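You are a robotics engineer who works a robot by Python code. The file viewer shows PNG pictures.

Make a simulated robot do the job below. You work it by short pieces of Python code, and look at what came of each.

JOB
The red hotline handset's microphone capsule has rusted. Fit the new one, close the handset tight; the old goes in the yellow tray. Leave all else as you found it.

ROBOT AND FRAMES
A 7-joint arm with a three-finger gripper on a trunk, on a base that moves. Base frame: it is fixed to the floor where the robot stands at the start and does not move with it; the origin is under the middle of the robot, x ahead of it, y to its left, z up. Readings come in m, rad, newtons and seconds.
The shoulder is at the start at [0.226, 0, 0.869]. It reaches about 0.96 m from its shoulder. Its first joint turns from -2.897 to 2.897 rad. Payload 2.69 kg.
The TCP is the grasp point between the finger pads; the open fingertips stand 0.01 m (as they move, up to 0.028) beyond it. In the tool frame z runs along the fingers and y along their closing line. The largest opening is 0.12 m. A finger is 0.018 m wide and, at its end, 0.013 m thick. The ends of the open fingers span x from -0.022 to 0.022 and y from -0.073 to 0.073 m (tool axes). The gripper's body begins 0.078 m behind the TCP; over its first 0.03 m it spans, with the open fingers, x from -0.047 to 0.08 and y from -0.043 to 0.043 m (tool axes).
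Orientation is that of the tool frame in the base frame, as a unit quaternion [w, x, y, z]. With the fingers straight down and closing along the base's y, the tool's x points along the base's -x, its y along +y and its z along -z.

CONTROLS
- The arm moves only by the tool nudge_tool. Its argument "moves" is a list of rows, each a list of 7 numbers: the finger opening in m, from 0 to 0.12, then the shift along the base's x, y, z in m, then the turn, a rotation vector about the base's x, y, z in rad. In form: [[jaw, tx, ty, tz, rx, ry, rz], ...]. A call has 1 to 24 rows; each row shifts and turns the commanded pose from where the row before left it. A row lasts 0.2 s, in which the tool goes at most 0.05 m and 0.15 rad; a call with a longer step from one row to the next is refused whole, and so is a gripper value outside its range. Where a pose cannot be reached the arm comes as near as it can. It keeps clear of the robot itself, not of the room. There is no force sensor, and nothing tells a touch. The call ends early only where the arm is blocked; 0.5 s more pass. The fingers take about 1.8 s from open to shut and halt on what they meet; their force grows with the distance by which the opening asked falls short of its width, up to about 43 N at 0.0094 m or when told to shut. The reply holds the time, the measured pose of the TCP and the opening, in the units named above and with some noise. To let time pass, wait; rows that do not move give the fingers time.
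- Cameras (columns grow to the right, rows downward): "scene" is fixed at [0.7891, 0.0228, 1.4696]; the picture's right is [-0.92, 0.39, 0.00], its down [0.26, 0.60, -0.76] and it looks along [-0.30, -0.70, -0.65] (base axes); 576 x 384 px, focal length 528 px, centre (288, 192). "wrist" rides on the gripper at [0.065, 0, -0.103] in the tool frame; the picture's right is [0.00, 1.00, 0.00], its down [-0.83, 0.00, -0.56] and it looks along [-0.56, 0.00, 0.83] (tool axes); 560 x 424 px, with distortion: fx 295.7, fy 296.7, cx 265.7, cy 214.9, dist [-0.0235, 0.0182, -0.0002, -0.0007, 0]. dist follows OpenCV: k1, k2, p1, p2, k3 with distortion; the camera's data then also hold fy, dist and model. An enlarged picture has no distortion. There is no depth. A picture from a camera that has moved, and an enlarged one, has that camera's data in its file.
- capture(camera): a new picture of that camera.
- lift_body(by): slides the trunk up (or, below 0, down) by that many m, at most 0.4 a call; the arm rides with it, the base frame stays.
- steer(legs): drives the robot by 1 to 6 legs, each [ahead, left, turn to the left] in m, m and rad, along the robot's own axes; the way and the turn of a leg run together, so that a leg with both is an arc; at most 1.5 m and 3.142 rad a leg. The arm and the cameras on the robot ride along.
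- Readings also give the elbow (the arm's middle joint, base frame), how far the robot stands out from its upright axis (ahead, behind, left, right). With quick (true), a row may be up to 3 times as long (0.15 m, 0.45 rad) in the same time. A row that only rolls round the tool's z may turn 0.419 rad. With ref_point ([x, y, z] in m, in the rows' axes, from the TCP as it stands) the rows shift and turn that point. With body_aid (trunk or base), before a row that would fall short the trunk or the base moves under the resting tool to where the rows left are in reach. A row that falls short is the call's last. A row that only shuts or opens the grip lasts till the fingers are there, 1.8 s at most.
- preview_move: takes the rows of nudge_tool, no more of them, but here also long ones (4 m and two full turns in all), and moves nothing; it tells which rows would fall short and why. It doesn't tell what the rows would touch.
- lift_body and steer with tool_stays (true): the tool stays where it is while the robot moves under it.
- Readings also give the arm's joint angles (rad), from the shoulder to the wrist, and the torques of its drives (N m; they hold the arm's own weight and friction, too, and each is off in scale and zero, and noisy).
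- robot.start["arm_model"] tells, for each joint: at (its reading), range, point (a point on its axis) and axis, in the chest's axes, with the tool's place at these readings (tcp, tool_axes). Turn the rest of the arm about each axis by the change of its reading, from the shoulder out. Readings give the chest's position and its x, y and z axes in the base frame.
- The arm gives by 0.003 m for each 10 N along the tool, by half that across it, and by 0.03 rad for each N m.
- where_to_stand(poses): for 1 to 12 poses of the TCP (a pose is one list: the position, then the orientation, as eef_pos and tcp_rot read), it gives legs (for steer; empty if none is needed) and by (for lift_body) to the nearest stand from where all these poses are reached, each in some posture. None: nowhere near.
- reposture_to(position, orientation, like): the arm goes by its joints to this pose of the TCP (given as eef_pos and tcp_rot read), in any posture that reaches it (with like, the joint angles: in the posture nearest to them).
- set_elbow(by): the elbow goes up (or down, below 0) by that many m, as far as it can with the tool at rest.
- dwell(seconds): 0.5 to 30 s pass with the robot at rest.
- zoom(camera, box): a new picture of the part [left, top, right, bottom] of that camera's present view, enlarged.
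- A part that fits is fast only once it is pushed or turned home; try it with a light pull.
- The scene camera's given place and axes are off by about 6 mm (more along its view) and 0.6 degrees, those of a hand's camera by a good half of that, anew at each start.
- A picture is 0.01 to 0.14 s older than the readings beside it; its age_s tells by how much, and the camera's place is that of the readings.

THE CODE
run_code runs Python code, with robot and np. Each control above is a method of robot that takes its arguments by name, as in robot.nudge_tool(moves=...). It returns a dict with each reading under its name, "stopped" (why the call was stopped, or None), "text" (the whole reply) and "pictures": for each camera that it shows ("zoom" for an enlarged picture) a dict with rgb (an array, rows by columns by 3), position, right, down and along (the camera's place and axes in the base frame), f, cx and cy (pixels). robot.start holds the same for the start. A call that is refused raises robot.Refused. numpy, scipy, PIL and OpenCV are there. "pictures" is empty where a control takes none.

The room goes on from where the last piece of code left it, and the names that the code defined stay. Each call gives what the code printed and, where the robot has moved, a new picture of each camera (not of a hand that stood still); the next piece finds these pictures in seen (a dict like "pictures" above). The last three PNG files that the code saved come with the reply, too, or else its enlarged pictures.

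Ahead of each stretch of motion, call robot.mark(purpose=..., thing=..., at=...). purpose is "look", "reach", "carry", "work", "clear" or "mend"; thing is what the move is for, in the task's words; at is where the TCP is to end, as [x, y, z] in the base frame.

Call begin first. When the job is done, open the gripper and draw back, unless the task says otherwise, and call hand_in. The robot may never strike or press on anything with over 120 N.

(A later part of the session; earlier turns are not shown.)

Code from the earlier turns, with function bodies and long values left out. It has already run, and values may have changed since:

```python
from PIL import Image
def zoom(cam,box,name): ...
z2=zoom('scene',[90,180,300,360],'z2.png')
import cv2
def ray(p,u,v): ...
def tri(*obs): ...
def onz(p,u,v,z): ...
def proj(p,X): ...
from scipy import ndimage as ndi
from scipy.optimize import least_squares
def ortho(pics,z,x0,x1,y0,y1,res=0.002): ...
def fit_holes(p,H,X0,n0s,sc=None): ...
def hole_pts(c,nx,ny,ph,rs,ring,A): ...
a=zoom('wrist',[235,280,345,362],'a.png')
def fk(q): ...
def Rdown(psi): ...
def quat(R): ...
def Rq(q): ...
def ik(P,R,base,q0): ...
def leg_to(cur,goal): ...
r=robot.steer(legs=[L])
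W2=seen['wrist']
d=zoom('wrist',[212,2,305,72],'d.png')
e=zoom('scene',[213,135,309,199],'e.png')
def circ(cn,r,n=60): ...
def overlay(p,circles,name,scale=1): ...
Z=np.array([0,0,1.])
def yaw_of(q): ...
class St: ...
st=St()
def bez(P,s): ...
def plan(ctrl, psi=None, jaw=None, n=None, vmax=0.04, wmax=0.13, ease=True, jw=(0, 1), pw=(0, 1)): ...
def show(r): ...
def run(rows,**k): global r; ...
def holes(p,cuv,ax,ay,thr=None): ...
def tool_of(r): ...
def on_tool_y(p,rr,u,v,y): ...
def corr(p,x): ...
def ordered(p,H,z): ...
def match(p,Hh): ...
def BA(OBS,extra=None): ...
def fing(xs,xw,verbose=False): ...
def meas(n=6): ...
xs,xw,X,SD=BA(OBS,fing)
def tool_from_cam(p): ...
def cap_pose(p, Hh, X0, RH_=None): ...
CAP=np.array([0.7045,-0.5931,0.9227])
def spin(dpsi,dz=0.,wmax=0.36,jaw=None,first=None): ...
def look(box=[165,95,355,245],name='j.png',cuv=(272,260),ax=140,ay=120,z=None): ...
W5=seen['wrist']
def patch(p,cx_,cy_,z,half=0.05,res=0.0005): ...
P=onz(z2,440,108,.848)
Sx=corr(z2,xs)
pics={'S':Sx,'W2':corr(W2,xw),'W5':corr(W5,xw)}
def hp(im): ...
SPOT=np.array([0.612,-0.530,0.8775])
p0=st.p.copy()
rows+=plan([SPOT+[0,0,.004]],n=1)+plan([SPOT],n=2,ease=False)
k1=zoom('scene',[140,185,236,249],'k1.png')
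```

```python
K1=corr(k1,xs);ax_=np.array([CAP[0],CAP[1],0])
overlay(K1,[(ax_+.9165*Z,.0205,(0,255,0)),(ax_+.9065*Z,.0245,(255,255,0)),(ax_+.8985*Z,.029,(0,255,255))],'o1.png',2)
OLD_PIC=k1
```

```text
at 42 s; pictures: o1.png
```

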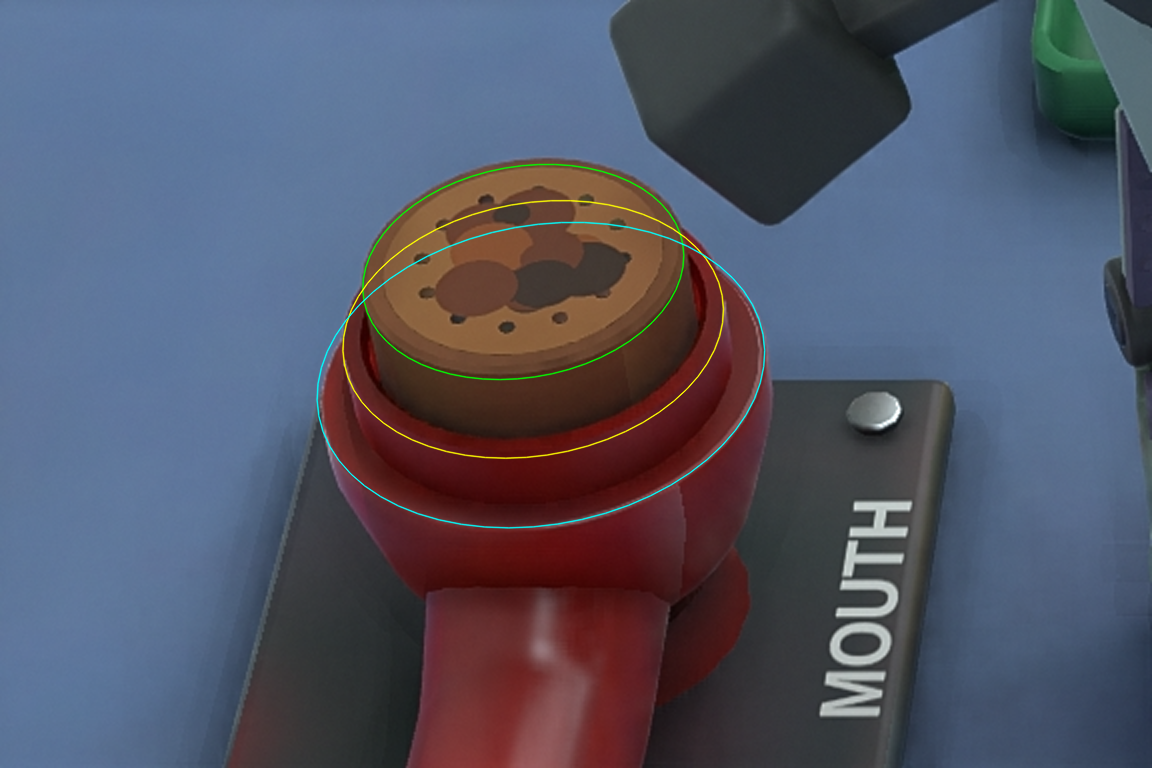

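```python
robot.mark(purpose="clear",thing="mouthpiece cap",at=[SPOT[0],SPOT[1],0.915])
st.jaw=0.072
run([[0.072,0,0,0,0,0,0]])
p=look(z=0.8715)
CAP_ON_DESK=cap_pose(p,holes(p,(272,260),140,120),[0,0,.8715])[0]
goal=np.array([CAP[0]+.0005,CAP[1],0.955])
robot.mark(purpose="reach",thing="old rusted microphone capsule",at=goal.tolist())
rows=plan([[SPOT[0],SPOT[1],0.912]],n=2,ease=False)
rows+=plan([[SPOT[0],SPOT[1],0.99],[goal[0],goal[1],1.0],goal],jaw=0.055,vmax=0.035)
run(rows)
m1=zoom('wrist',[195,85,335,190],'m1.png')
```

```text
t 42.3 stopped None pos [0.6107, -0.5295, 0.8794] err mm [-1.3  0.5  1.9] rot err [ 0.002   0.002  -0.0064] grip 0.0717
  q [-0.913, 1.868, 1.347, 2.457, 1.21, 1.478, -1.679] tau [0.15, 11.24, -7.39, -3.11, 0.01, -0.04, -0.06]
tcp(cam) [ 0.6109 -0.5303  0.878 ] err mm [-1.1 -0.3  0.5] yaw 3.0975 holes 37
cap [ 0.6121 -0.5301  0.8715] tilt [-0.0015 -0.0038] phase 0.2916 rms 0.11 in tool [ 0.0012 -0.0002  0.0065]
t 44.3 stopped None pos [0.7037, -0.594, 0.9556] err mm [-1.3 -0.9  0.6] rot err [ 0.0021  0.004  -0.0064] grip 0.055
  q [-0.703, 1.95, 1.332, 2.026, 1.124, 1.609, -1.492] tau [0.13, 13.14, -9.11, -4.1, 0.1, -0.1, 0.04]
m1.png (420, 560, 3) {'position': array([ 0.7685, -0.598 ,  1.059 ]), 'right': array([-0.0444, -0.9991, -0.0026]), 'down': array([-0.8276,  0.0353,  0.5602]), 'along': array([-0.5595,  0.027 , -0.8284]), 'f': 1177.5, 'cx': 282.4, 'cy': 518.4, 'age_s': 0.1}
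at 44 s; pictures: scene, wrist, j.png, m1.png
```

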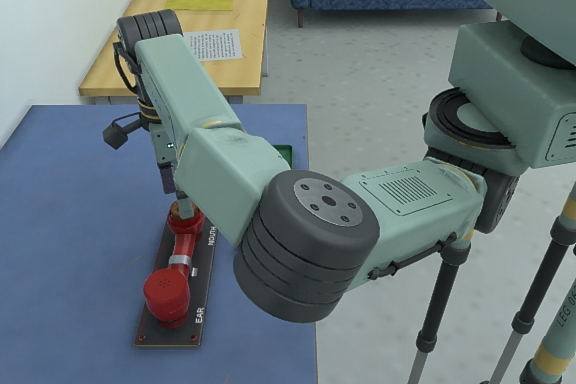

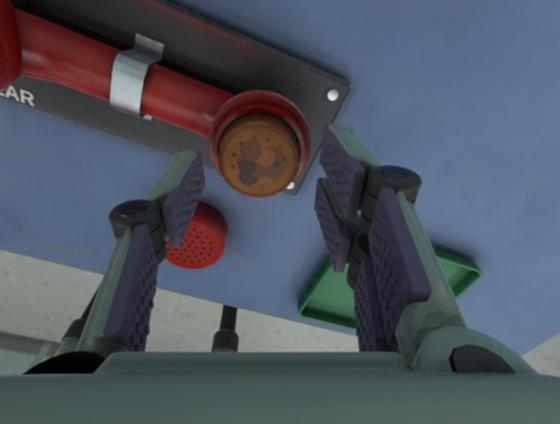

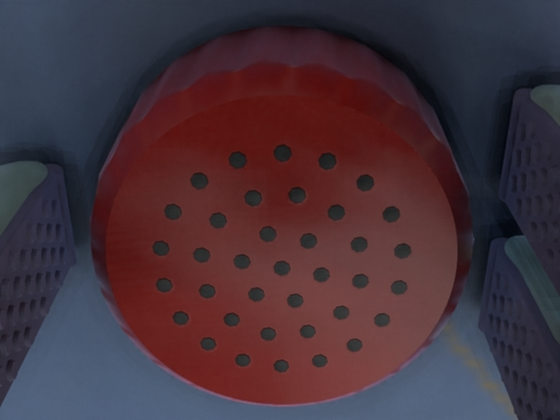

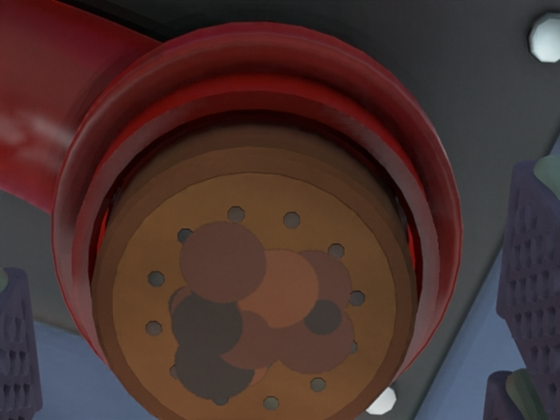

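```python
m2=zoom('wrist',[160,80,370,240],'m2.png')
k2=zoom('scene',[140,175,236,239],'k2.png')
M1=corr(m1,xw)
print(tri((M1,254.5,307),(K1,261,128.5)))
print(onz(M1,254.5,307,.918),onz(K1,261,128.5,.918))
overlay(M1,[(np.r_[onz(M1,254.5,307,.918)[:2],.917],.0205,(0,255,0)),(ax_+.9075*Z,.0245,(255,255,0)),(ax_+.9075*Z,.022,(255,255,0)),(ax_+.8985*Z,.029,(0,255,255))],'o1.png',2)
```

```text
m2.png (420, 560, 3) {'position': array([ 0.7685, -0.598 ,  1.059 ]), 'right': array([-0.0444, -0.9991, -0.0026]), 'down': array([-0.8276,  0.0353,  0.5602]), 'along': array([-0.5595,  0.027 , -0.8284]), 'f': 774.2, 'cx': 281.4, 'cy': 354.1, 'age_s': 0.1}
k2.png (384, 576, 3) {'position': array([0.7891, 0.0228, 1.4696]), 'right': array([-0.9205,  0.3909,  0.    ]), 'down': array([ 0.256 ,  0.6028, -0.7557]), 'along': array([-0.2954, -0.6956, -0.6549]), 'f': 3165.1, 'cx': 888.0, 'cy': 102.0, 'age_s': 0.1}
(array([ 0.7041, -0.5932,  0.9187]), [0.0003, 0.0003])
[ 0.7034 -0.5932  0.918 ] [ 0.7043 -0.5937  0.918 ]
at 44 s; pictures: m2.png, k2.png, o1.png
```

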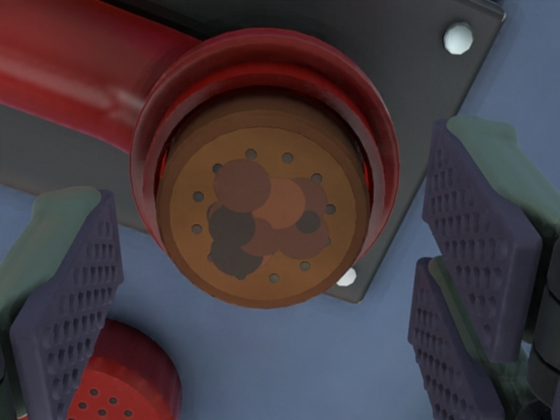

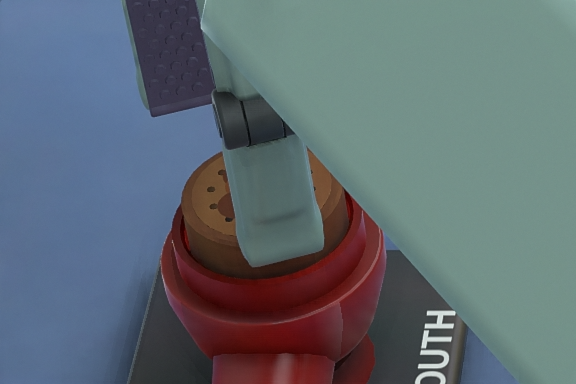

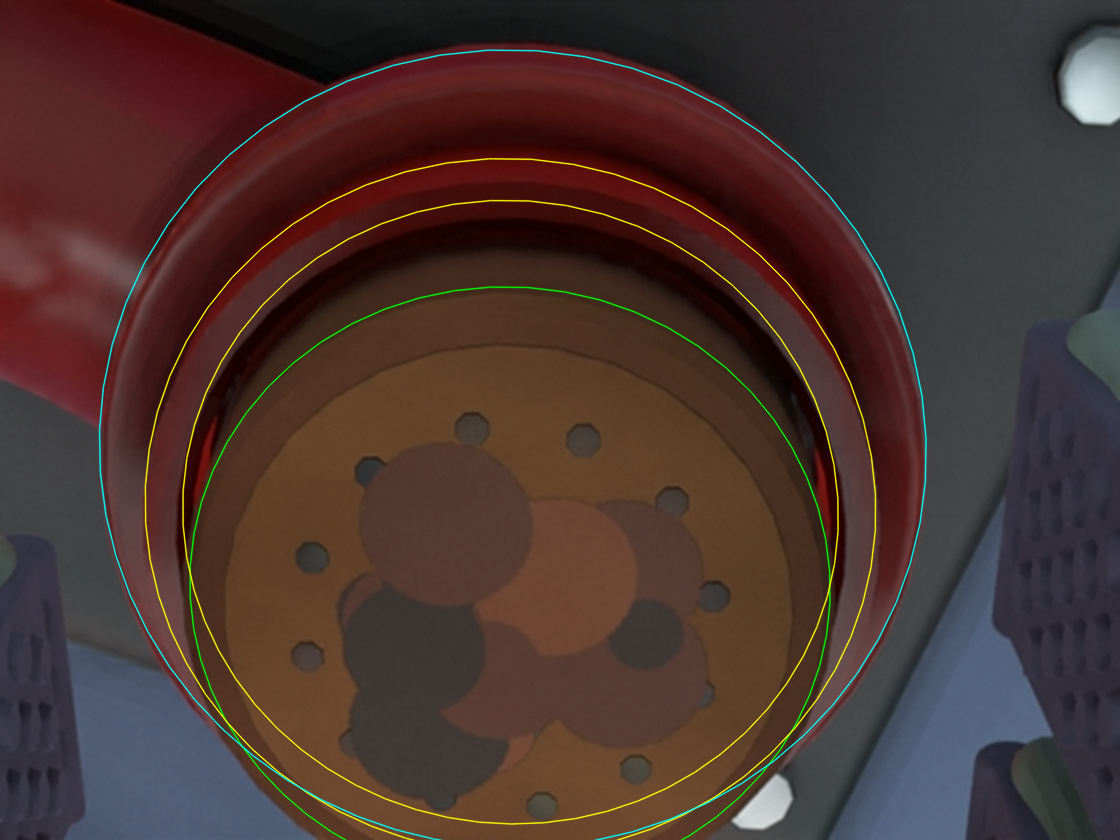

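```python
M2=corr(m2,xw);K2=corr(k2,xs)
Pt,e_=tri((M2,433,122),(K2,150,115));t,R=tool_from_cam(m2);print(Pt,e_,t,R.T@(Pt-t))
def on_y(p,u,v,y):
    t,R=tool_from_cam(p);o,dd=ray(corr(p,xw),u,v);o=R.T@(o-t);dd=R.T@dd;return o+dd*(y-o[1])/dd[1]
for uv,y in [((433,122),.0275),((422,217),.0275),((417,261),.0275),((407,342),.0275),((114,192),-.0275),((123,280),-.0275)]:print(on_y(m2,*uv,y))
# collar rim: outer edge points in the scene picture and the wrist picture
def fit_circle(obs,x0):
    def f(x):
        res=[]
        for p,L in obs:
            for uv in L:
                P=onz(p,*uv,x[2]);res.append(np.hypot(P[0]-x[0],P[1]-x[1])-x[3])
        return np.array(res)*1000
    s=least_squares(f,x0,x_scale=.001);return s.x,s.fun.round(2)
im=cv2.resize(OLD_PIC['rgb'][70:290,150:400],None,fx=4,fy=4,interpolation=cv2.INTER_CUBIC)
Image.fromarray((255*(im/255.)**.6).astype(np.uint8)).save('o1.png')
Image.fromarray((255*(cv2.resize(m1['rgb'],None,fx=2,fy=2,interpolation=cv2.INTER_CUBIC)/255.)**.6).astype(np.uint8)).save('o2.png')
```

```text
[ 0.7242 -0.623   0.9272] [0.001, 0.001] [ 0.7036 -0.5949  0.9568] [0.0219 0.0273 0.0294]
[0.0211 0.0275 0.0289]
[0.0037 0.0275 0.0293]
[-0.0053  0.0275  0.0295]
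[-0.0241  0.0275  0.0306]
[ 0.009  -0.0275  0.028 ]
[-0.0076 -0.0275  0.0263]
at 44 s; pictures: o1.png, o2.png
```

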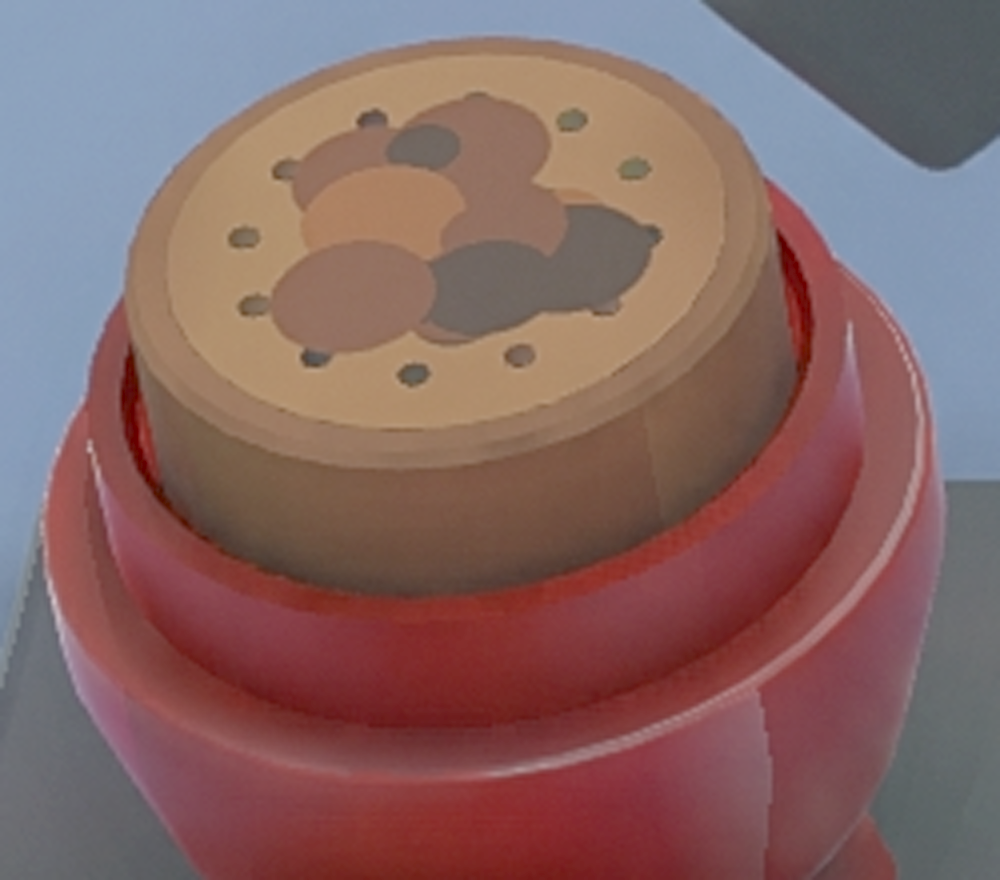

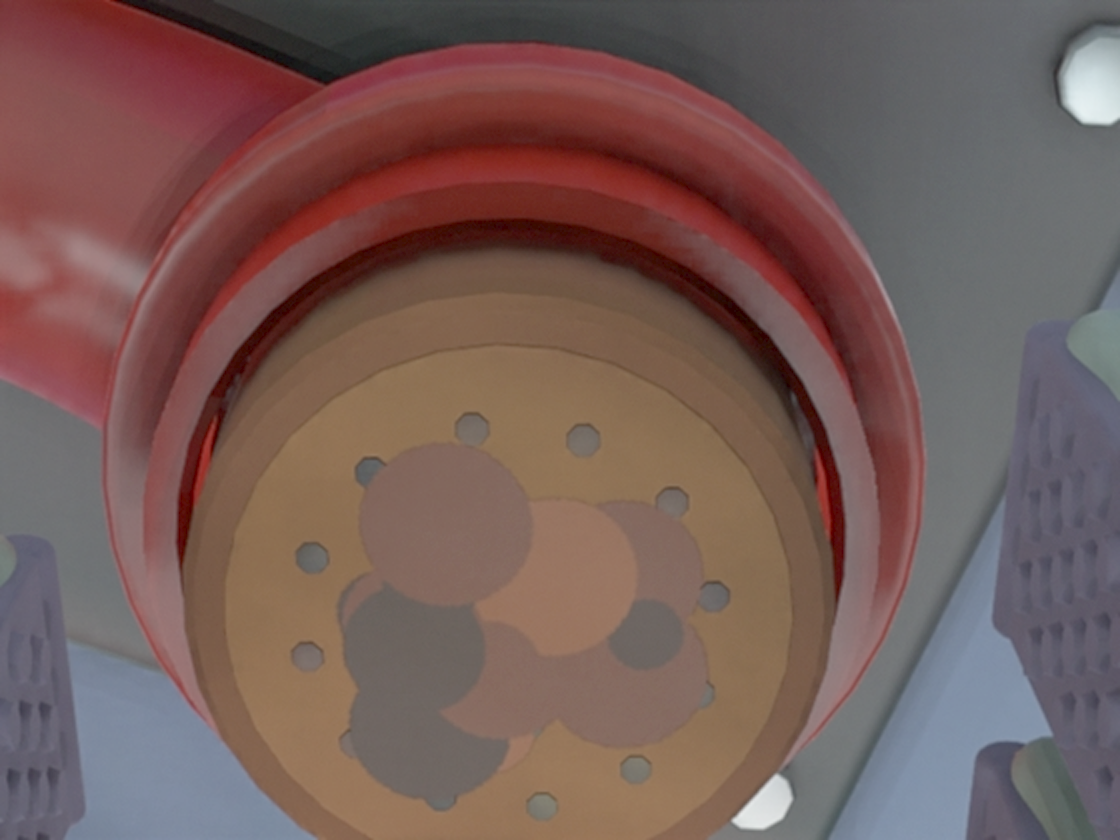

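```python
sp=[(150+(u+.5)/4-.5,70+(v+.5)/4-.5) for u,v in [(88,420),(112,500),(200,575),(300,610),(430,620),(600,585),(750,500),(830,400),(847,310),(820,235)]]
wp=[((u+.5)/2-.5,(v+.5)/2-.5) for u,v in [(145,540),(170,410),(260,275),(400,195),(520,180),(680,222),(800,325),(865,450),(879,560)]]
print(fit_circle([(K1,sp),(M1,wp)],[.7045,-.593,.908,.0245]))
wi=[((u+.5)/2-.5,(v+.5)/2-.5) for u,v in [(178,530),(205,410),(300,285),(420,228),(520,218),(660,252),(770,345),(830,460),(845,560)]]
print([np.hypot(*(onz(M1,*uv,.9085)[:2]-[.7039,-.5933])).round(4) for uv in wi])
```

```text
(array([ 0.704 , -0.5931,  0.9076,  0.0242]), array([ 0.44,  0.77,  0.6 ,  0.4 ,  0.18, -0.2 , -0.3 , -0.1 ,  0.01,
       -0.04,  0.39, -0.31, -0.5 , -0.52, -0.54, -0.49, -0.48,  0.03,
        0.67]))
[np.float64(0.0224), np.float64(0.0221), np.float64(0.022), np.float64(0.0219), np.float64(0.0218), np.float64(0.0218), np.float64(0.0216), np.float64(0.0218), np.float64(0.0223)]
at 44 s; pictures: none, as the robot has not moved
```

```python
goal=np.array([0.7050,-0.5929,0.9380]);SEAT_CMD=goal.copy()
robot.mark(purpose="reach",thing="old rusted microphone capsule",at=goal.tolist())
rows=plan([goal],n=3);st.jaw=0.034
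rows+=[[0.034,0,0,0,0,0,0]]
run(rows)
m3=zoom('wrist',[185,100,345,220],'m3.png');k3=zoom('scene',[140,185,236,249],'k3.png')
print(tool_from_cam(m3)[0])
```

```text
t 45.9 stopped None pos [0.704, -0.5926, 0.9406] err mm [-1.   0.3  2.6] rot err [ 0.      0.     -0.0064] grip 0.0405
  q [-0.709, 1.932, 1.36, 2.053, 1.154, 1.581, -1.501] tau [0.37, 12.44, -7.78, -3.12, -0.11, 0.11, 0.0]
m3.png (420, 560, 3) {'position': array([ 0.7683, -0.5951,  1.0422]), 'right': array([-0.0435, -0.999 , -0.0002]), 'down': array([-0.8302,  0.036 ,  0.5563]), 'along': array([-0.5558,  0.0244, -0.831 ]), 'f': 1030.6, 'cx': 282.0, 'cy': 401.4, 'age_s': 0.102}
k3.png (384, 576, 3) {'position': array([0.7891, 0.0228, 1.4696]), 'right': array([-0.9205,  0.3909,  0.    ]), 'down': array([ 0.256 ,  0.6028, -0.7557]), 'along': array([-0.2954, -0.6956, -0.6549]), 'f': 3165.1, 'cx': 888.0, 'cy': 42.0, 'age_s': 0.102}
[ 0.7039 -0.5923  0.9397]
at 46 s; pictures: scene, wrist, m3.png, k3.png
```

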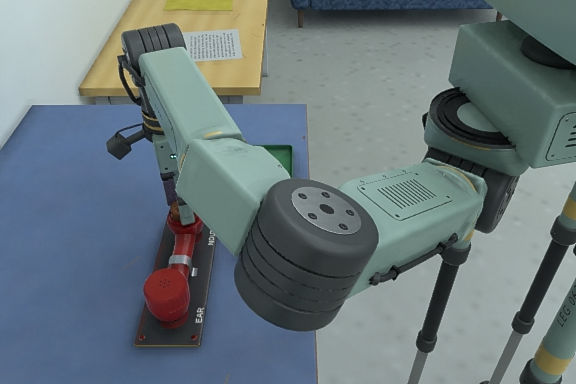

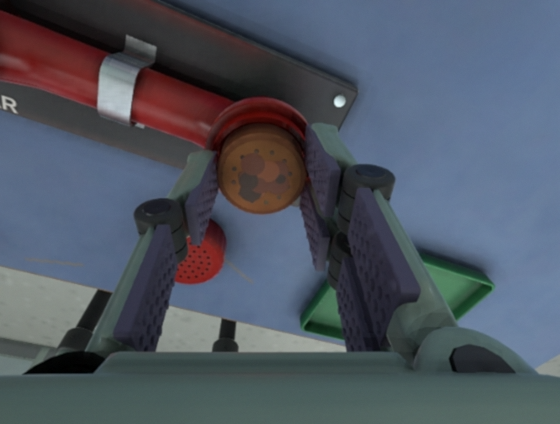

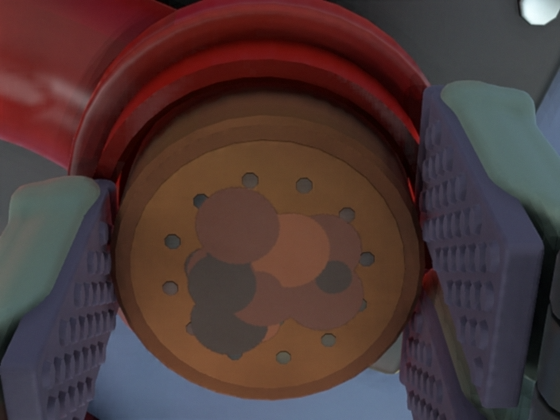

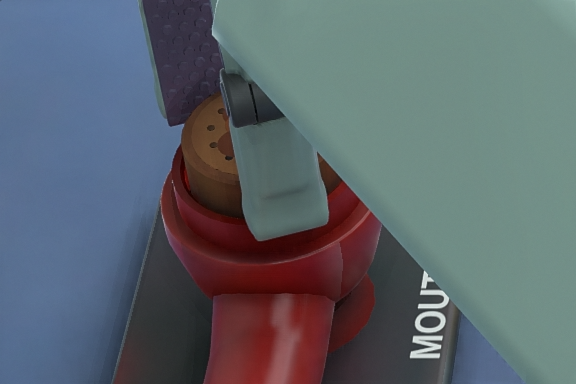

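```python
YEL=np.array([1.018,-0.239,0.0])
robot.mark(purpose="carry",thing="old rusted microphone capsule: to the yellow tray",at=[st.p[0],st.p[1],0.975])
run(plan([[st.p[0],st.p[1],0.975]],n=4))
m4=zoom('wrist',[165,60,365,220],'m4.png');k4=zoom('scene',[140,175,236,239],'k4.png')
print(tool_from_cam(m4)[0])
```

```text
t 47.2 stopped None pos [0.7037, -0.592, 0.9755] err mm [-1.3  0.9  0.5] rot err [ 0.      0.     -0.0064] grip 0.0405
  q [-0.71, 1.972, 1.299, 2.005, 1.091, 1.632, -1.482] tau [0.54, 13.29, -8.8, -4.27, -0.07, 0.09, -0.02]
m4.png (420, 560, 3) {'position': array([ 0.769 , -0.5957,  1.0765]), 'right': array([-0.0434, -0.999 , -0.0008]), 'down': array([-0.8295,  0.0357,  0.5573]), 'along': array([-0.5568,  0.0248, -0.8303]), 'f': 773.7, 'cx': 281.4, 'cy': 406.6, 'age_s': 0.121}
k4.png (384, 576, 3) {'position': array([0.7891, 0.0228, 1.4696]), 'right': array([-0.9205,  0.3909,  0.    ]), 'down': array([ 0.256 ,  0.6028, -0.7557]), 'along': array([-0.2954, -0.6956, -0.6549]), 'f': 3165.1, 'cx': 888.0, 'cy': 102.0, 'age_s': 0.121}
[ 0.7044 -0.5928  0.9741]
at 47 s; pictures: scene, wrist, m4.png, k4.png
```

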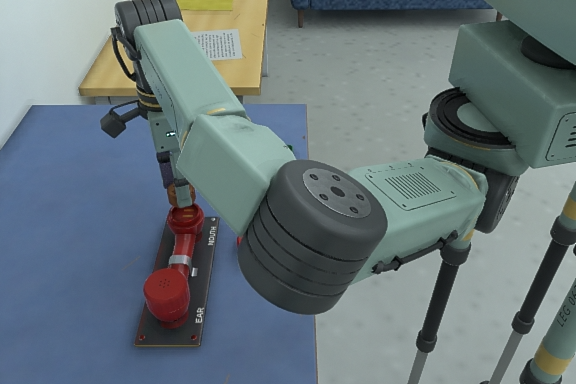

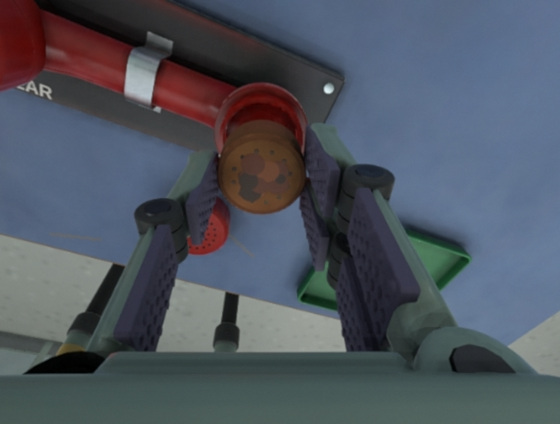

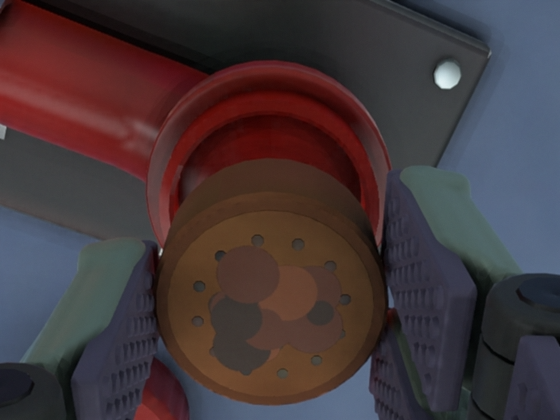

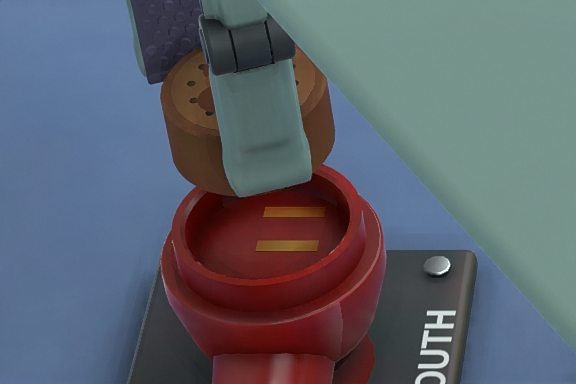

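```python
goal=np.array([YEL[0],YEL[1],0.94])
robot.mark(purpose="carry",thing="old rusted microphone capsule: to the yellow tray",at=goal.tolist())
p0=st.p.copy()
rows=plan([p0+[0.03,0.02,0.06],[goal[0]-.03,goal[1]-.03,1.02],goal],vmax=0.046)
pv=robot.preview_move(moves=rows+[[0.034,0,0,-.048,0,0,0]])['text'];print(len(rows),pv)
if pv.startswith('every'):
    run(rows);print(r['elbow'])
```

```text
14 every row is in reach
t 50.5 stopped None pos [1.0161, -0.2391, 0.941] err mm [-1.9 -0.1  1. ] rot err [ 0.      0.002  -0.0064] grip 0.0405
  q [-0.792, 1.78, 1.496, 0.826, 1.466, 1.772, -0.168] tau [-0.28, 24.05, -7.17, -0.69, 0.06, -0.08, -0.04]
[0.6659, -0.1985, 1.1002]
at 50 s; pictures: scene, wrist
```

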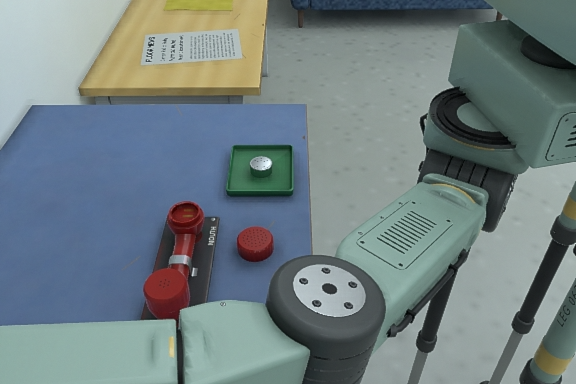

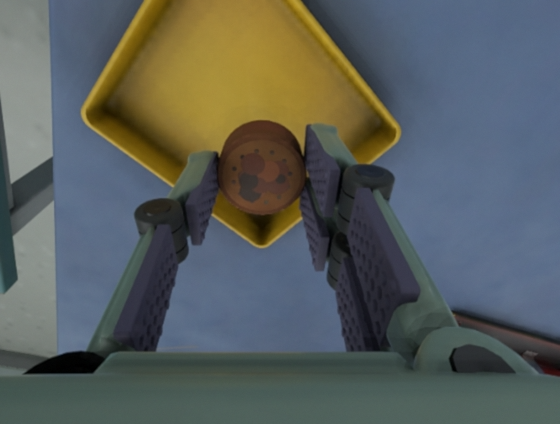

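```python
W6=corr(seen['wrist'],xw);A1=corr(a,xw)
cs=[tri((W6,*u),(A1,*v)) for u,v in [((262,246),(272,155)),((400,131),(77,273)),((82,114),(469,293))]]
print(cs,(cs[1][0]+cs[2][0])/2)
k5=zoom('scene',[140,185,236,249],'k5.png');K5=corr(k5,xs)
overlay(K5,[(np.array([.704,-.5931,.908]),.0242,(255,255,0)),(np.array([.704,-.5931,.908]),.022,(255,255,0)),(np.array([.704,-.5931,.8985]),.022,(0,255,255))],'o1.png',2)
# where the old capsule's bottom is in the hand
t,R=tool_from_cam(m4)
overlay(corr(k4,xs),[(t+R@[0,0,.0212],.0205,(0,255,0)),(t+R@[0,0,.0412],.0205,(255,255,0))],'o2.png',2)
```

```text
[(array([ 0.9407, -0.2372,  0.8753]), [0.0024, 0.0024]), (array([ 1.0208, -0.3199,  0.874 ]), [0.0018, 0.0018]), (array([ 1.0381, -0.1437,  0.8746]), [0.003, 0.003])] [ 1.0294 -0.2318  0.8743]
k5.png (384, 576, 3) {'position': array([0.7891, 0.0228, 1.4696]), 'right': array([-0.9205,  0.3909,  0.    ]), 'down': array([ 0.256 ,  0.6028, -0.7557]), 'along': array([-0.2954, -0.6956, -0.6549]), 'f': 3165.1, 'cx': 888.0, 'cy': 42.0, 'age_s': 0.093}
at 50 s; pictures: k5.png, o1.png, o2.png
```

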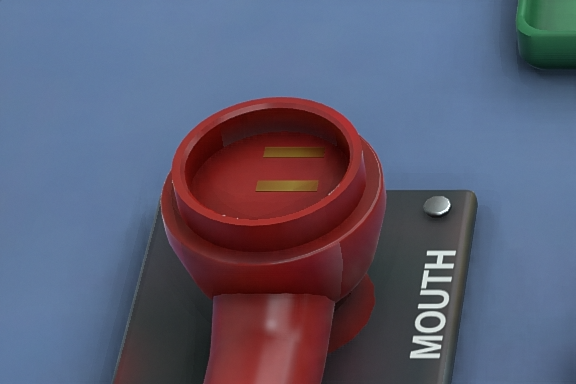

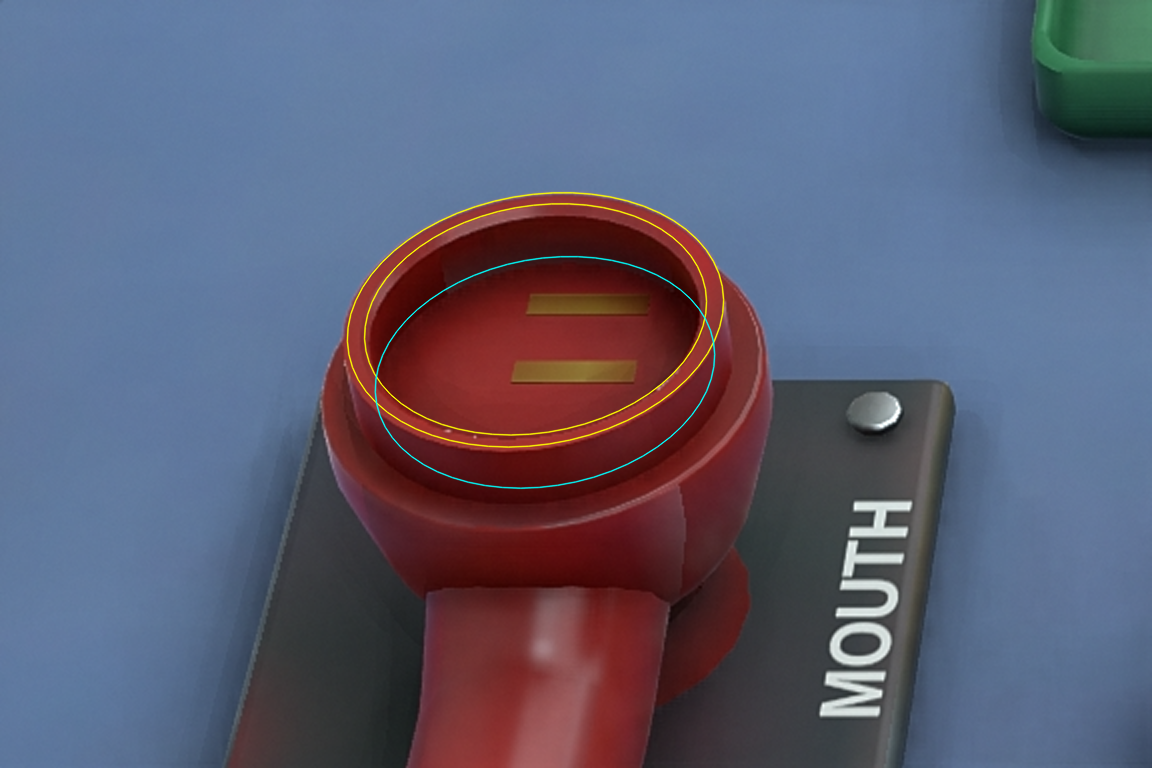

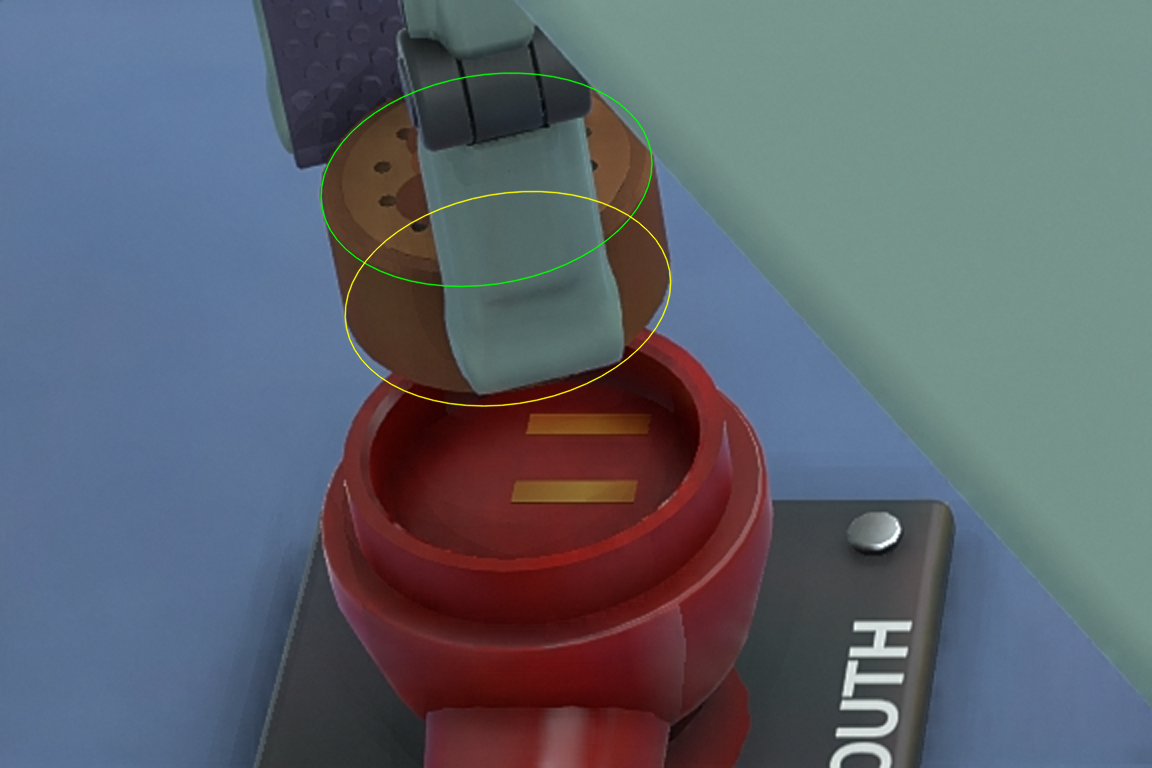

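```python
goal=np.array([1.026,-0.234,0.8893])
robot.mark(purpose="carry",thing="old rusted microphone capsule: set it in the yellow tray",at=goal.tolist())
rows=plan([goal+[0,0,.03],goal+[0,0,.005]],n=3)+plan([goal],n=2,ease=False)
run(rows)
m5=zoom('wrist',[165,60,365,220],'m5.png');print(tool_from_cam(m5)[0])
```

```text
t 51.6 stopped None pos [1.0233, -0.2328, 0.8912] err mm [-2.7  1.2  1.9] rot err [ 0.002  -0.002  -0.0064] grip 0.0405
  q [-0.798, 1.716, 1.525, 0.831, 1.494, 1.702, -0.159] tau [-0.4, 20.7, -5.99, -0.16, 0.04, 0.18, -0.06]
m5.png (420, 560, 3) {'position': array([ 1.0889, -0.236 ,  0.9946]), 'right': array([-0.0441, -0.9991, -0.0023]), 'down': array([-0.83  ,  0.0353,  0.5567]), 'along': array([-0.556 ,  0.0265, -0.8307]), 'f': 773.7, 'cx': 281.4, 'cy': 406.6, 'age_s': 0.111}
[ 1.0244 -0.2329  0.8921]
at 52 s; pictures: scene, wrist, m5.png
```

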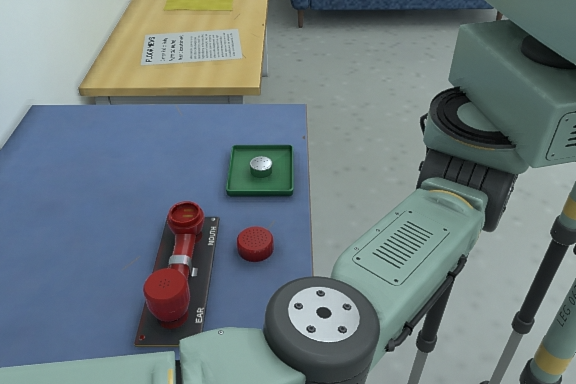

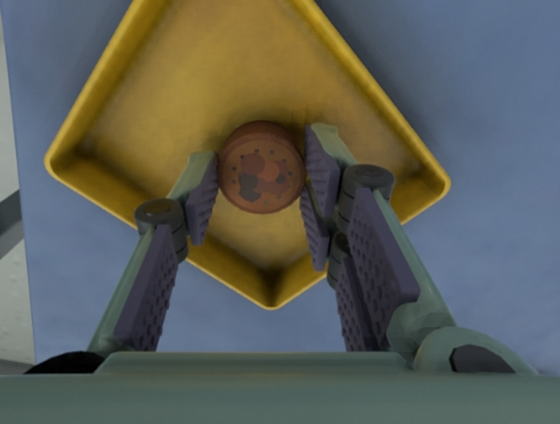

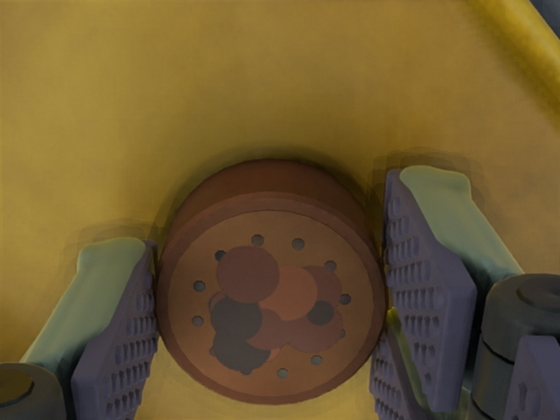

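```python
robot.mark(purpose="clear",thing="old rusted microphone capsule",at=[st.p[0],st.p[1],0.925])
st.jaw=0.056
run([[0.056,0,0,0,0,0,0]]+plan([[st.p[0],st.p[1],0.93]],n=2,ease=False))
m6=zoom('wrist',[65,0,465,300],'m6.png')
NEW=X['caps'].copy();goal=np.array([NEW[0]+.001,NEW[1],0.912])
robot.mark(purpose="reach",thing="new microphone capsule",at=goal.tolist())
p0=st.p.copy()
rows=plan([[p0[0]-.03,p0[1]-.03,1.04],[goal[0]+.04,goal[1]+.04,1.05],[goal[0],goal[1],1.0],goal],vmax=0.048)
pv=robot.preview_move(moves=rows)['text'];print(len(rows),pv)
print(np.round(p0+np.cumsum(np.array(rows)[:,1:4],0),3).tolist())
if pv.startswith('every'):
    run(rows);print(r['elbow'])
    m7=zoom('wrist',[185,90,345,210],'m7.png')
```

```text
t 53.1 stopped None pos [1.0246, -0.233, 0.9289] err mm [-1.4  1.  -1.1] rot err [-0.002  -0.002  -0.0064] grip 0.0564
  q [-0.771, 1.766, 1.51, 0.773, 1.475, 1.752, -0.133] tau [0.53, 24.44, -6.71, -0.93, 0.03, 0.06, 0.01]
m6.png (420, 560, 3) {'position': array([ 1.089 , -0.2352,  1.0308]), 'right': array([-0.044 , -0.9991,  0.0006]), 'down': array([-0.8302,  0.0369,  0.5562]), 'along': array([-0.5557,  0.024 , -0.8311]), 'f': 410.9, 'cx': 280.5, 'cy': 300.3, 'age_s': 0.114}
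20 every row is in reach
[[1.017, -0.243, 0.947], [1.001, -0.258, 0.963], [0.981, -0.278, 0.975], [0.957, -0.301, 0.986], [0.93, -0.327, 0.996], [0.901, -0.355, 1.003], [0.87, -0.385, 1.01], [0.837, -0.416, 1.014], [0.804, -0.448, 1.018], [0.77, -0.481, 1.02], [0.736, -0.514, 1.02], [0.703, -0.546, 1.019], [0.67, -0.577, 1.016], [0.639, -0.607, 1.012], [0.61, -0.636, 1.004], [0.583, -0.661, 0.994], [0.56, -0.683, 0.979], [0.544, -0.699, 0.958], [0.537, -0.707, 0.933], [0.535, -0.708, 0.912]]
t 57.6 stopped None pos [0.5339, -0.7078, 0.9136] err mm [-1.6  0.   1.6] rot err [ 0.      0.     -0.0044] grip 0.0564
  q [-0.23, 1.871, 1.358, 2.185, 1.206, 1.567, -2.103] tau [-0.08, 12.19, -8.99, -2.91, 0.05, -0.12, 0.01]
[0.7031, -0.3897, 1.1383]
m7.png (420, 560, 3) {'position': array([ 0.5989, -0.7111,  1.0165]), 'right': array([-0.0419, -0.9992, -0.0017]), 'down': array([-0.8303,  0.0338,  0.5564]), 'along': array([-0.5558,  0.0248, -0.8309]), 'f': 1030.0, 'cx': 282.1, 'cy': 436.3, 'age_s': 0.104}
at 58 s; pictures: scene, wrist, m6.png, m7.png
```

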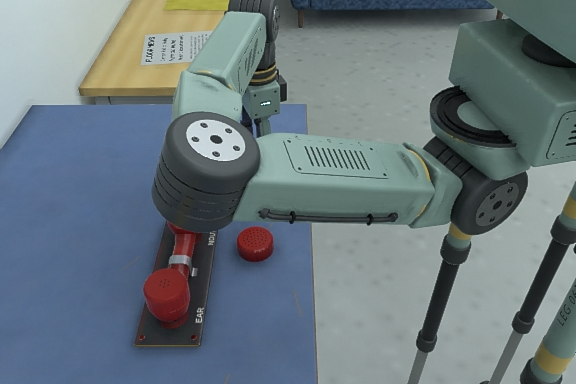

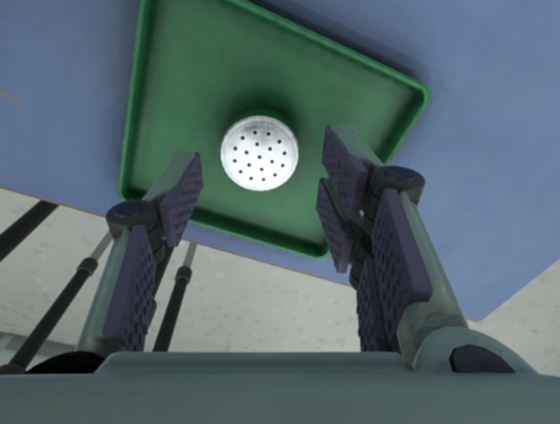

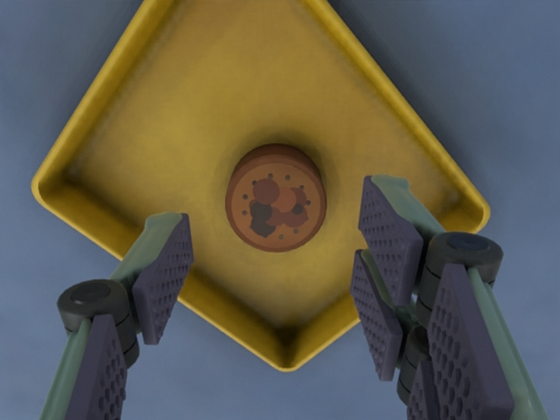

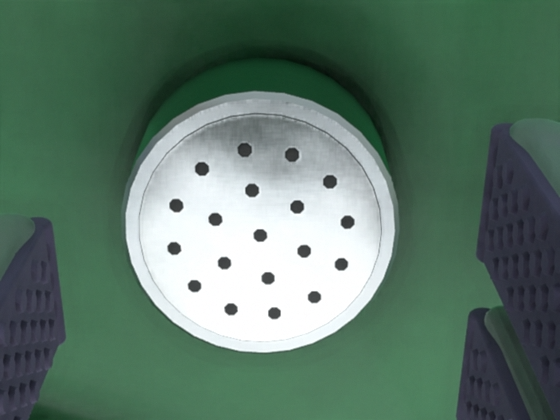

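```python
M7=corr(m7,xw)
print(tri((M7,260,235.5),(corr(d,xw),273.5,205),(corr(e,xs),287.5,166.5)))
P=onz(M7,260,235.5,.8706);t,R=tool_from_cam(m7);print(P,t,R.T@(P-t))
# reference: hole ring radius of the old capsule in its gripped picture
old=np.array([(250,181),(305,185),(367,259),(329,340),(284,357),(170,288),(172,242)],float)
def ring_fit(p,uvs,z0,rad=None):
    q=corr(p,xw);t,R=tool_from_cam(p)
    def f(x):
        res=[]
        for uv in uvs:
            o,dd=ray(q,*uv);o=R.T@(o-t);dd=R.T@dd;zz=x[2] if rad else z0;P=o+dd*(zz-o[2])/dd[2];res.append(np.hypot(*(P[:2]-x[:2]))-(rad or x[2]))
        return np.array(res)*1000
    return least_squares(f,[0,0,z0 if rad else .013],x_scale=.001).x
new=np.array([(245,150),(292,154),(330,182),(347,222),(341,264),(314,297),(274,313),(231,309),(194,286),(174,248),(176,205),(202,169)],float)
x=ring_fit(m7,new,t[2]-.8706);print('new',x);RC=x[2]
print('old in grip',ring_fit(m3,old,.021,RC))
```

```text
(array([ 0.5348, -0.7074,  0.8708]), [0.0005, 0.0005, 0.0002])
[ 0.535  -0.7069  0.8706] [ 0.5345 -0.7082  0.914 ] [ 0.0005 -0.0013  0.0434]
new [ 0.0005 -0.0013  0.0131]
old in grip [-0.0004  0.0001  0.0211]
at 58 s; pictures: none, as the robot has not moved
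```

```python
goal=np.array([0.5360,-0.7068,0.8905])
robot.mark(purpose="reach",thing="new microphone capsule",at=goal.tolist())
rows=plan([goal],n=3);st.jaw=0.034
rows+=[[0.034,0,0,0,0,0,0]]
run(rows)
m8=zoom('wrist',[185,100,345,220],'m8.png')
def dark_holes(p,cuv,rad):
    im=p['rgb'].astype(float).mean(2);bg=ndi.median_filter(im,35);yy,xx=np.mgrid[:im.shape[0],:im.shape[1]]
    m=(im<0.6*bg)&(np.hypot(xx-cuv[0],yy-cuv[1])<rad);lab,n=ndi.label(m);sz=ndi.sum(m,lab,range(1,n+1))
    return np.array([c[::-1] for c,s in zip(ndi.center_of_mass(m,lab,range(1,n+1)),sz) if s>25])
def caps_in_tool(p,cuv=(268,272),rad=120):
    Hh=dark_holes(p,cuv,rad);o=np.argsort(np.linalg.norm(Hh-Hh.mean(0),axis=1));return len(Hh),ring_fit(p,Hh[o[7:]],.021,RC)
print(caps_in_tool(m8))
if 0.038<r['grip_width']<0.043:
    goal=np.array([SEAT_CMD[0],SEAT_CMD[1],0.955])
    robot.mark(purpose="carry",thing="new microphone capsule: to the mouthpiece socket",at=goal.tolist())
    p0=st.p.copy()
    rows=plan([p0+[0,0,.10],[p0[0]+.05,p0[1]+.03,1.0],[goal[0],goal[1],1.02],goal],vmax=0.04)
    print(np.round(p0+np.cumsum(np.array(rows)[:,1:4],0),3).tolist())
    run(rows)
    m9=zoom('wrist',[185,80,345,220],'m9.png');k9=zoom('scene',[140,175,236,239],'k9.png')
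```

```text
t 59.4 stopped None pos [0.5342, -0.7079, 0.8905] err mm [-1.8 -1.1  0. ] rot err [ 0.      0.     -0.0044] grip 0.0408
  q [-0.23, 1.85, 1.408, 2.206, 1.251, 1.534, -2.108] tau [0.15, 12.55, -8.66, -2.69, -0.01, -0.01, -0.02]
m8.png (420, 560, 3) {'position': array([ 0.6012, -0.7105,  0.994 ]), 'right': array([-0.0435, -0.9991, -0.0008]), 'down': array([-0.8305,  0.0357,  0.5559]), 'along': array([-0.5552,  0.0249, -0.8313]), 'f': 1030.6, 'cx': 282.0, 'cy': 401.4, 'age_s': 0.09}
(19, array([-0.0015, -0.    ,  0.0209]))
[[0.537, -0.706, 0.911], [0.543, -0.703, 0.94], [0.56, -0.692, 0.968], [0.588, -0.673, 0.986], [0.62, -0.652, 0.995], [0.652, -0.63, 0.997], [0.68, -0.61, 0.99], [0.7, -0.597, 0.974], [0.705, -0.593, 0.955]]
t 61.6 stopped None pos [0.7041, -0.5927, 0.9552] err mm [-0.9  0.2  0.2] rot err [ 0.002   0.002  -0.0084] grip 0.0408
  q [-0.667, 1.81, 1.26, 2.03, 1.215, 1.733, -1.546] tau [-0.19, 14.32, -9.53, -2.63, 0.02, -0.11, -0.05]
m9.png (420, 560, 3) {'position': array([ 0.7706, -0.5967,  1.0574]), 'right': array([-0.0434, -0.9991, -0.0036]), 'down': array([-0.8304,  0.0341,  0.5561]), 'along': array([-0.5554,  0.0271, -0.8311]), 'f': 885.8, 'cx': 281.6, 'cy': 404.7, 'age_s': 0.093}
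k9.png (384, 576, 3) {'position': array([0.7891, 0.0228, 1.4696]), 'right': array([-0.9205,  0.3909,  0.    ]), 'down': array([ 0.256 ,  0.6028, -0.7557]), 'along': array([-0.2954, -0.6956, -0.6549]), 'f': 3165.1, 'cx': 888.0, 'cy': 102.0, 'age_s': 0.093}
at 62 s; pictures: scene, wrist, m8.png, m9.png, k9.png
```

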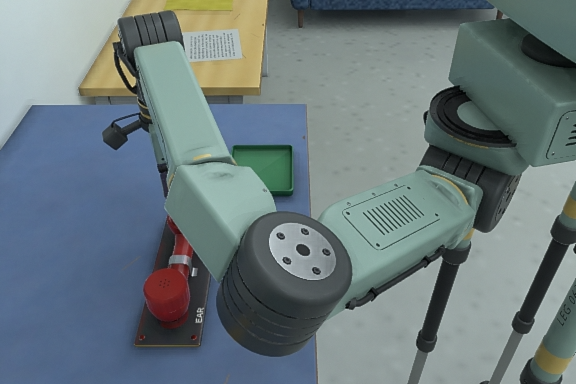

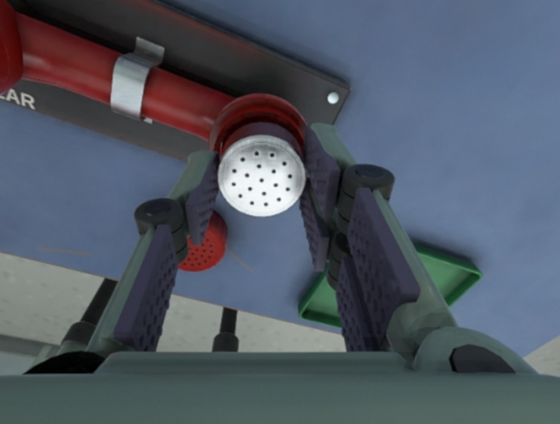

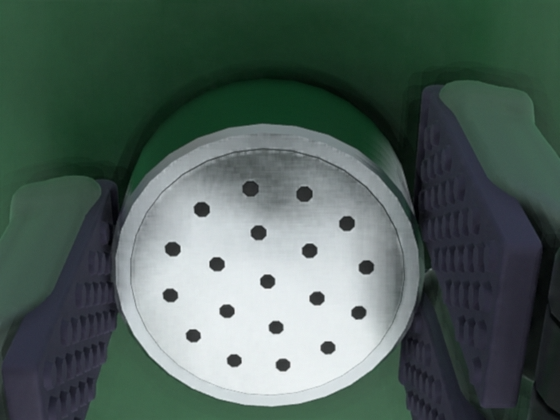

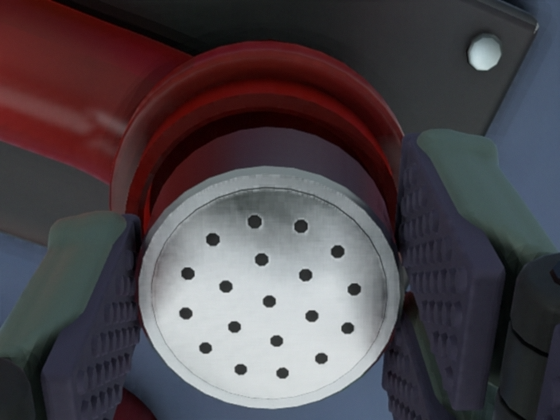

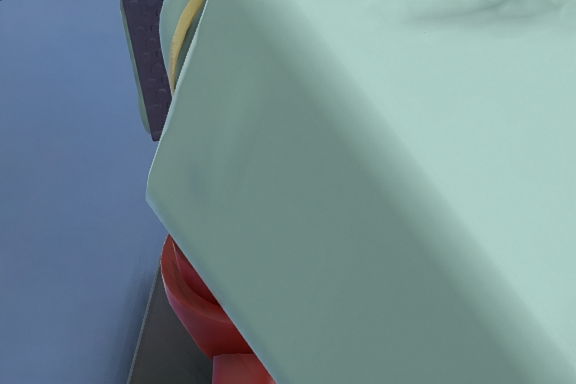

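```python
print('capsule in tool',caps_in_tool(m9,(269,297),110))
def plane_tool(p,uv,zw):
    # point at world height zw, in tool frame
    t,R=tool_from_cam(p);return R.T@(onz(corr(p,xw),*uv,zw)-t)
def blob(p,uv,rad,thr=110):
    im=p['rgb'].astype(float).mean(2);yy,xx=np.mgrid[:im.shape[0],:im.shape[1]];m=(im>thr)&(np.hypot(xx-uv[0],yy-uv[1])<rad)
    return np.array(ndi.center_of_mass(ndi.binary_fill_holes(m))[::-1])
b2_=blob(m2,(458,39),22);b9=blob(m9,(485,51),25);print(b2_,b9)
B2=onz(corr(m2,xw),*b2_,.8555);B9=onz(corr(m9,xw),*b9,.8555)
old1=np.array([(472,428),(583,440),(672,502),(713,596),(636,769),(542,805),(307,656),(312,557),(371,472)])/2.-.25
x1=ring_fit(m1,old1,.038,RC);t1,R1=tool_from_cam(m1);O1=t1+R1@x1;print('old seated',O1,'bolt',B2,B9)
t,R=tool_from_cam(m9);SOCK=O1+(B9-B2);Cn=t+R@(caps_in_tool(m9,(269,297),110)[1]+[0,0,.019])
print('socket',SOCK,'capsule bottom',Cn,'need',(SOCK-Cn)*1000)
def rim_pts(p,cn,rad,angs,w=12):
    # outer silhouette of the red cup against the dark plate
    q=corr(p,xw);im=p['rgb'].astype(float);red=im[...,0]-im[...,1];c0=proj(q,cn);out=[]
    for a_ in angs:
        e0=proj(q,cn+rad*np.array([np.cos(a_),np.sin(a_),0]));u=(e0-c0)/np.linalg.norm(e0-c0);s=np.arange(-w,w,.25)
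        v=ndi.map_coordinates(red,[(e0[1]+s*u[1]),(e0[0]+s*u[0])],order=1);k=np.argmin(np.gradient(ndi.gaussian_filter1d(v,3)));out.append(e0+s[k]*u)
    return out
for p in (m2,m9,m4):
    L=rim_pts(p,np.array([.704,-.5931,.8975]),.029,np.radians(np.arange(-70,25,6)))
    q=corr(p,xw);PP=np.array([onz(q,*uv,.8975)[:2] for uv in L]);s=least_squares(lambda x:(np.linalg.norm(PP-x,axis=1)-.029)*1000,[.704,-.593],x_scale=.001,loss='soft_l1',f_scale=.2);print(s.x,np.abs(s.fun).mean())
```

```text
capsule in tool (19, array([-0.0014,  0.    ,  0.021 ]))
[457.9217  40.1648] [484.0749  54.4947]
old seated [ 0.7029 -0.5931  0.9185] bolt [ 0.7204 -0.6412  0.8555] [ 0.7221 -0.6397  0.8555]
socket [ 0.7046 -0.5916  0.9185] capsule bottom [ 0.7048 -0.5933  0.9149] need [-0.2012  1.7627  3.5795]
[ 0.7048 -0.5927] 0.11384412585287444
[ 0.7051 -0.593 ] 0.6900794800261794
[ 0.7062 -0.5917] 0.20725075575897645
at 62 s; pictures: none, as the robot has not moved
```

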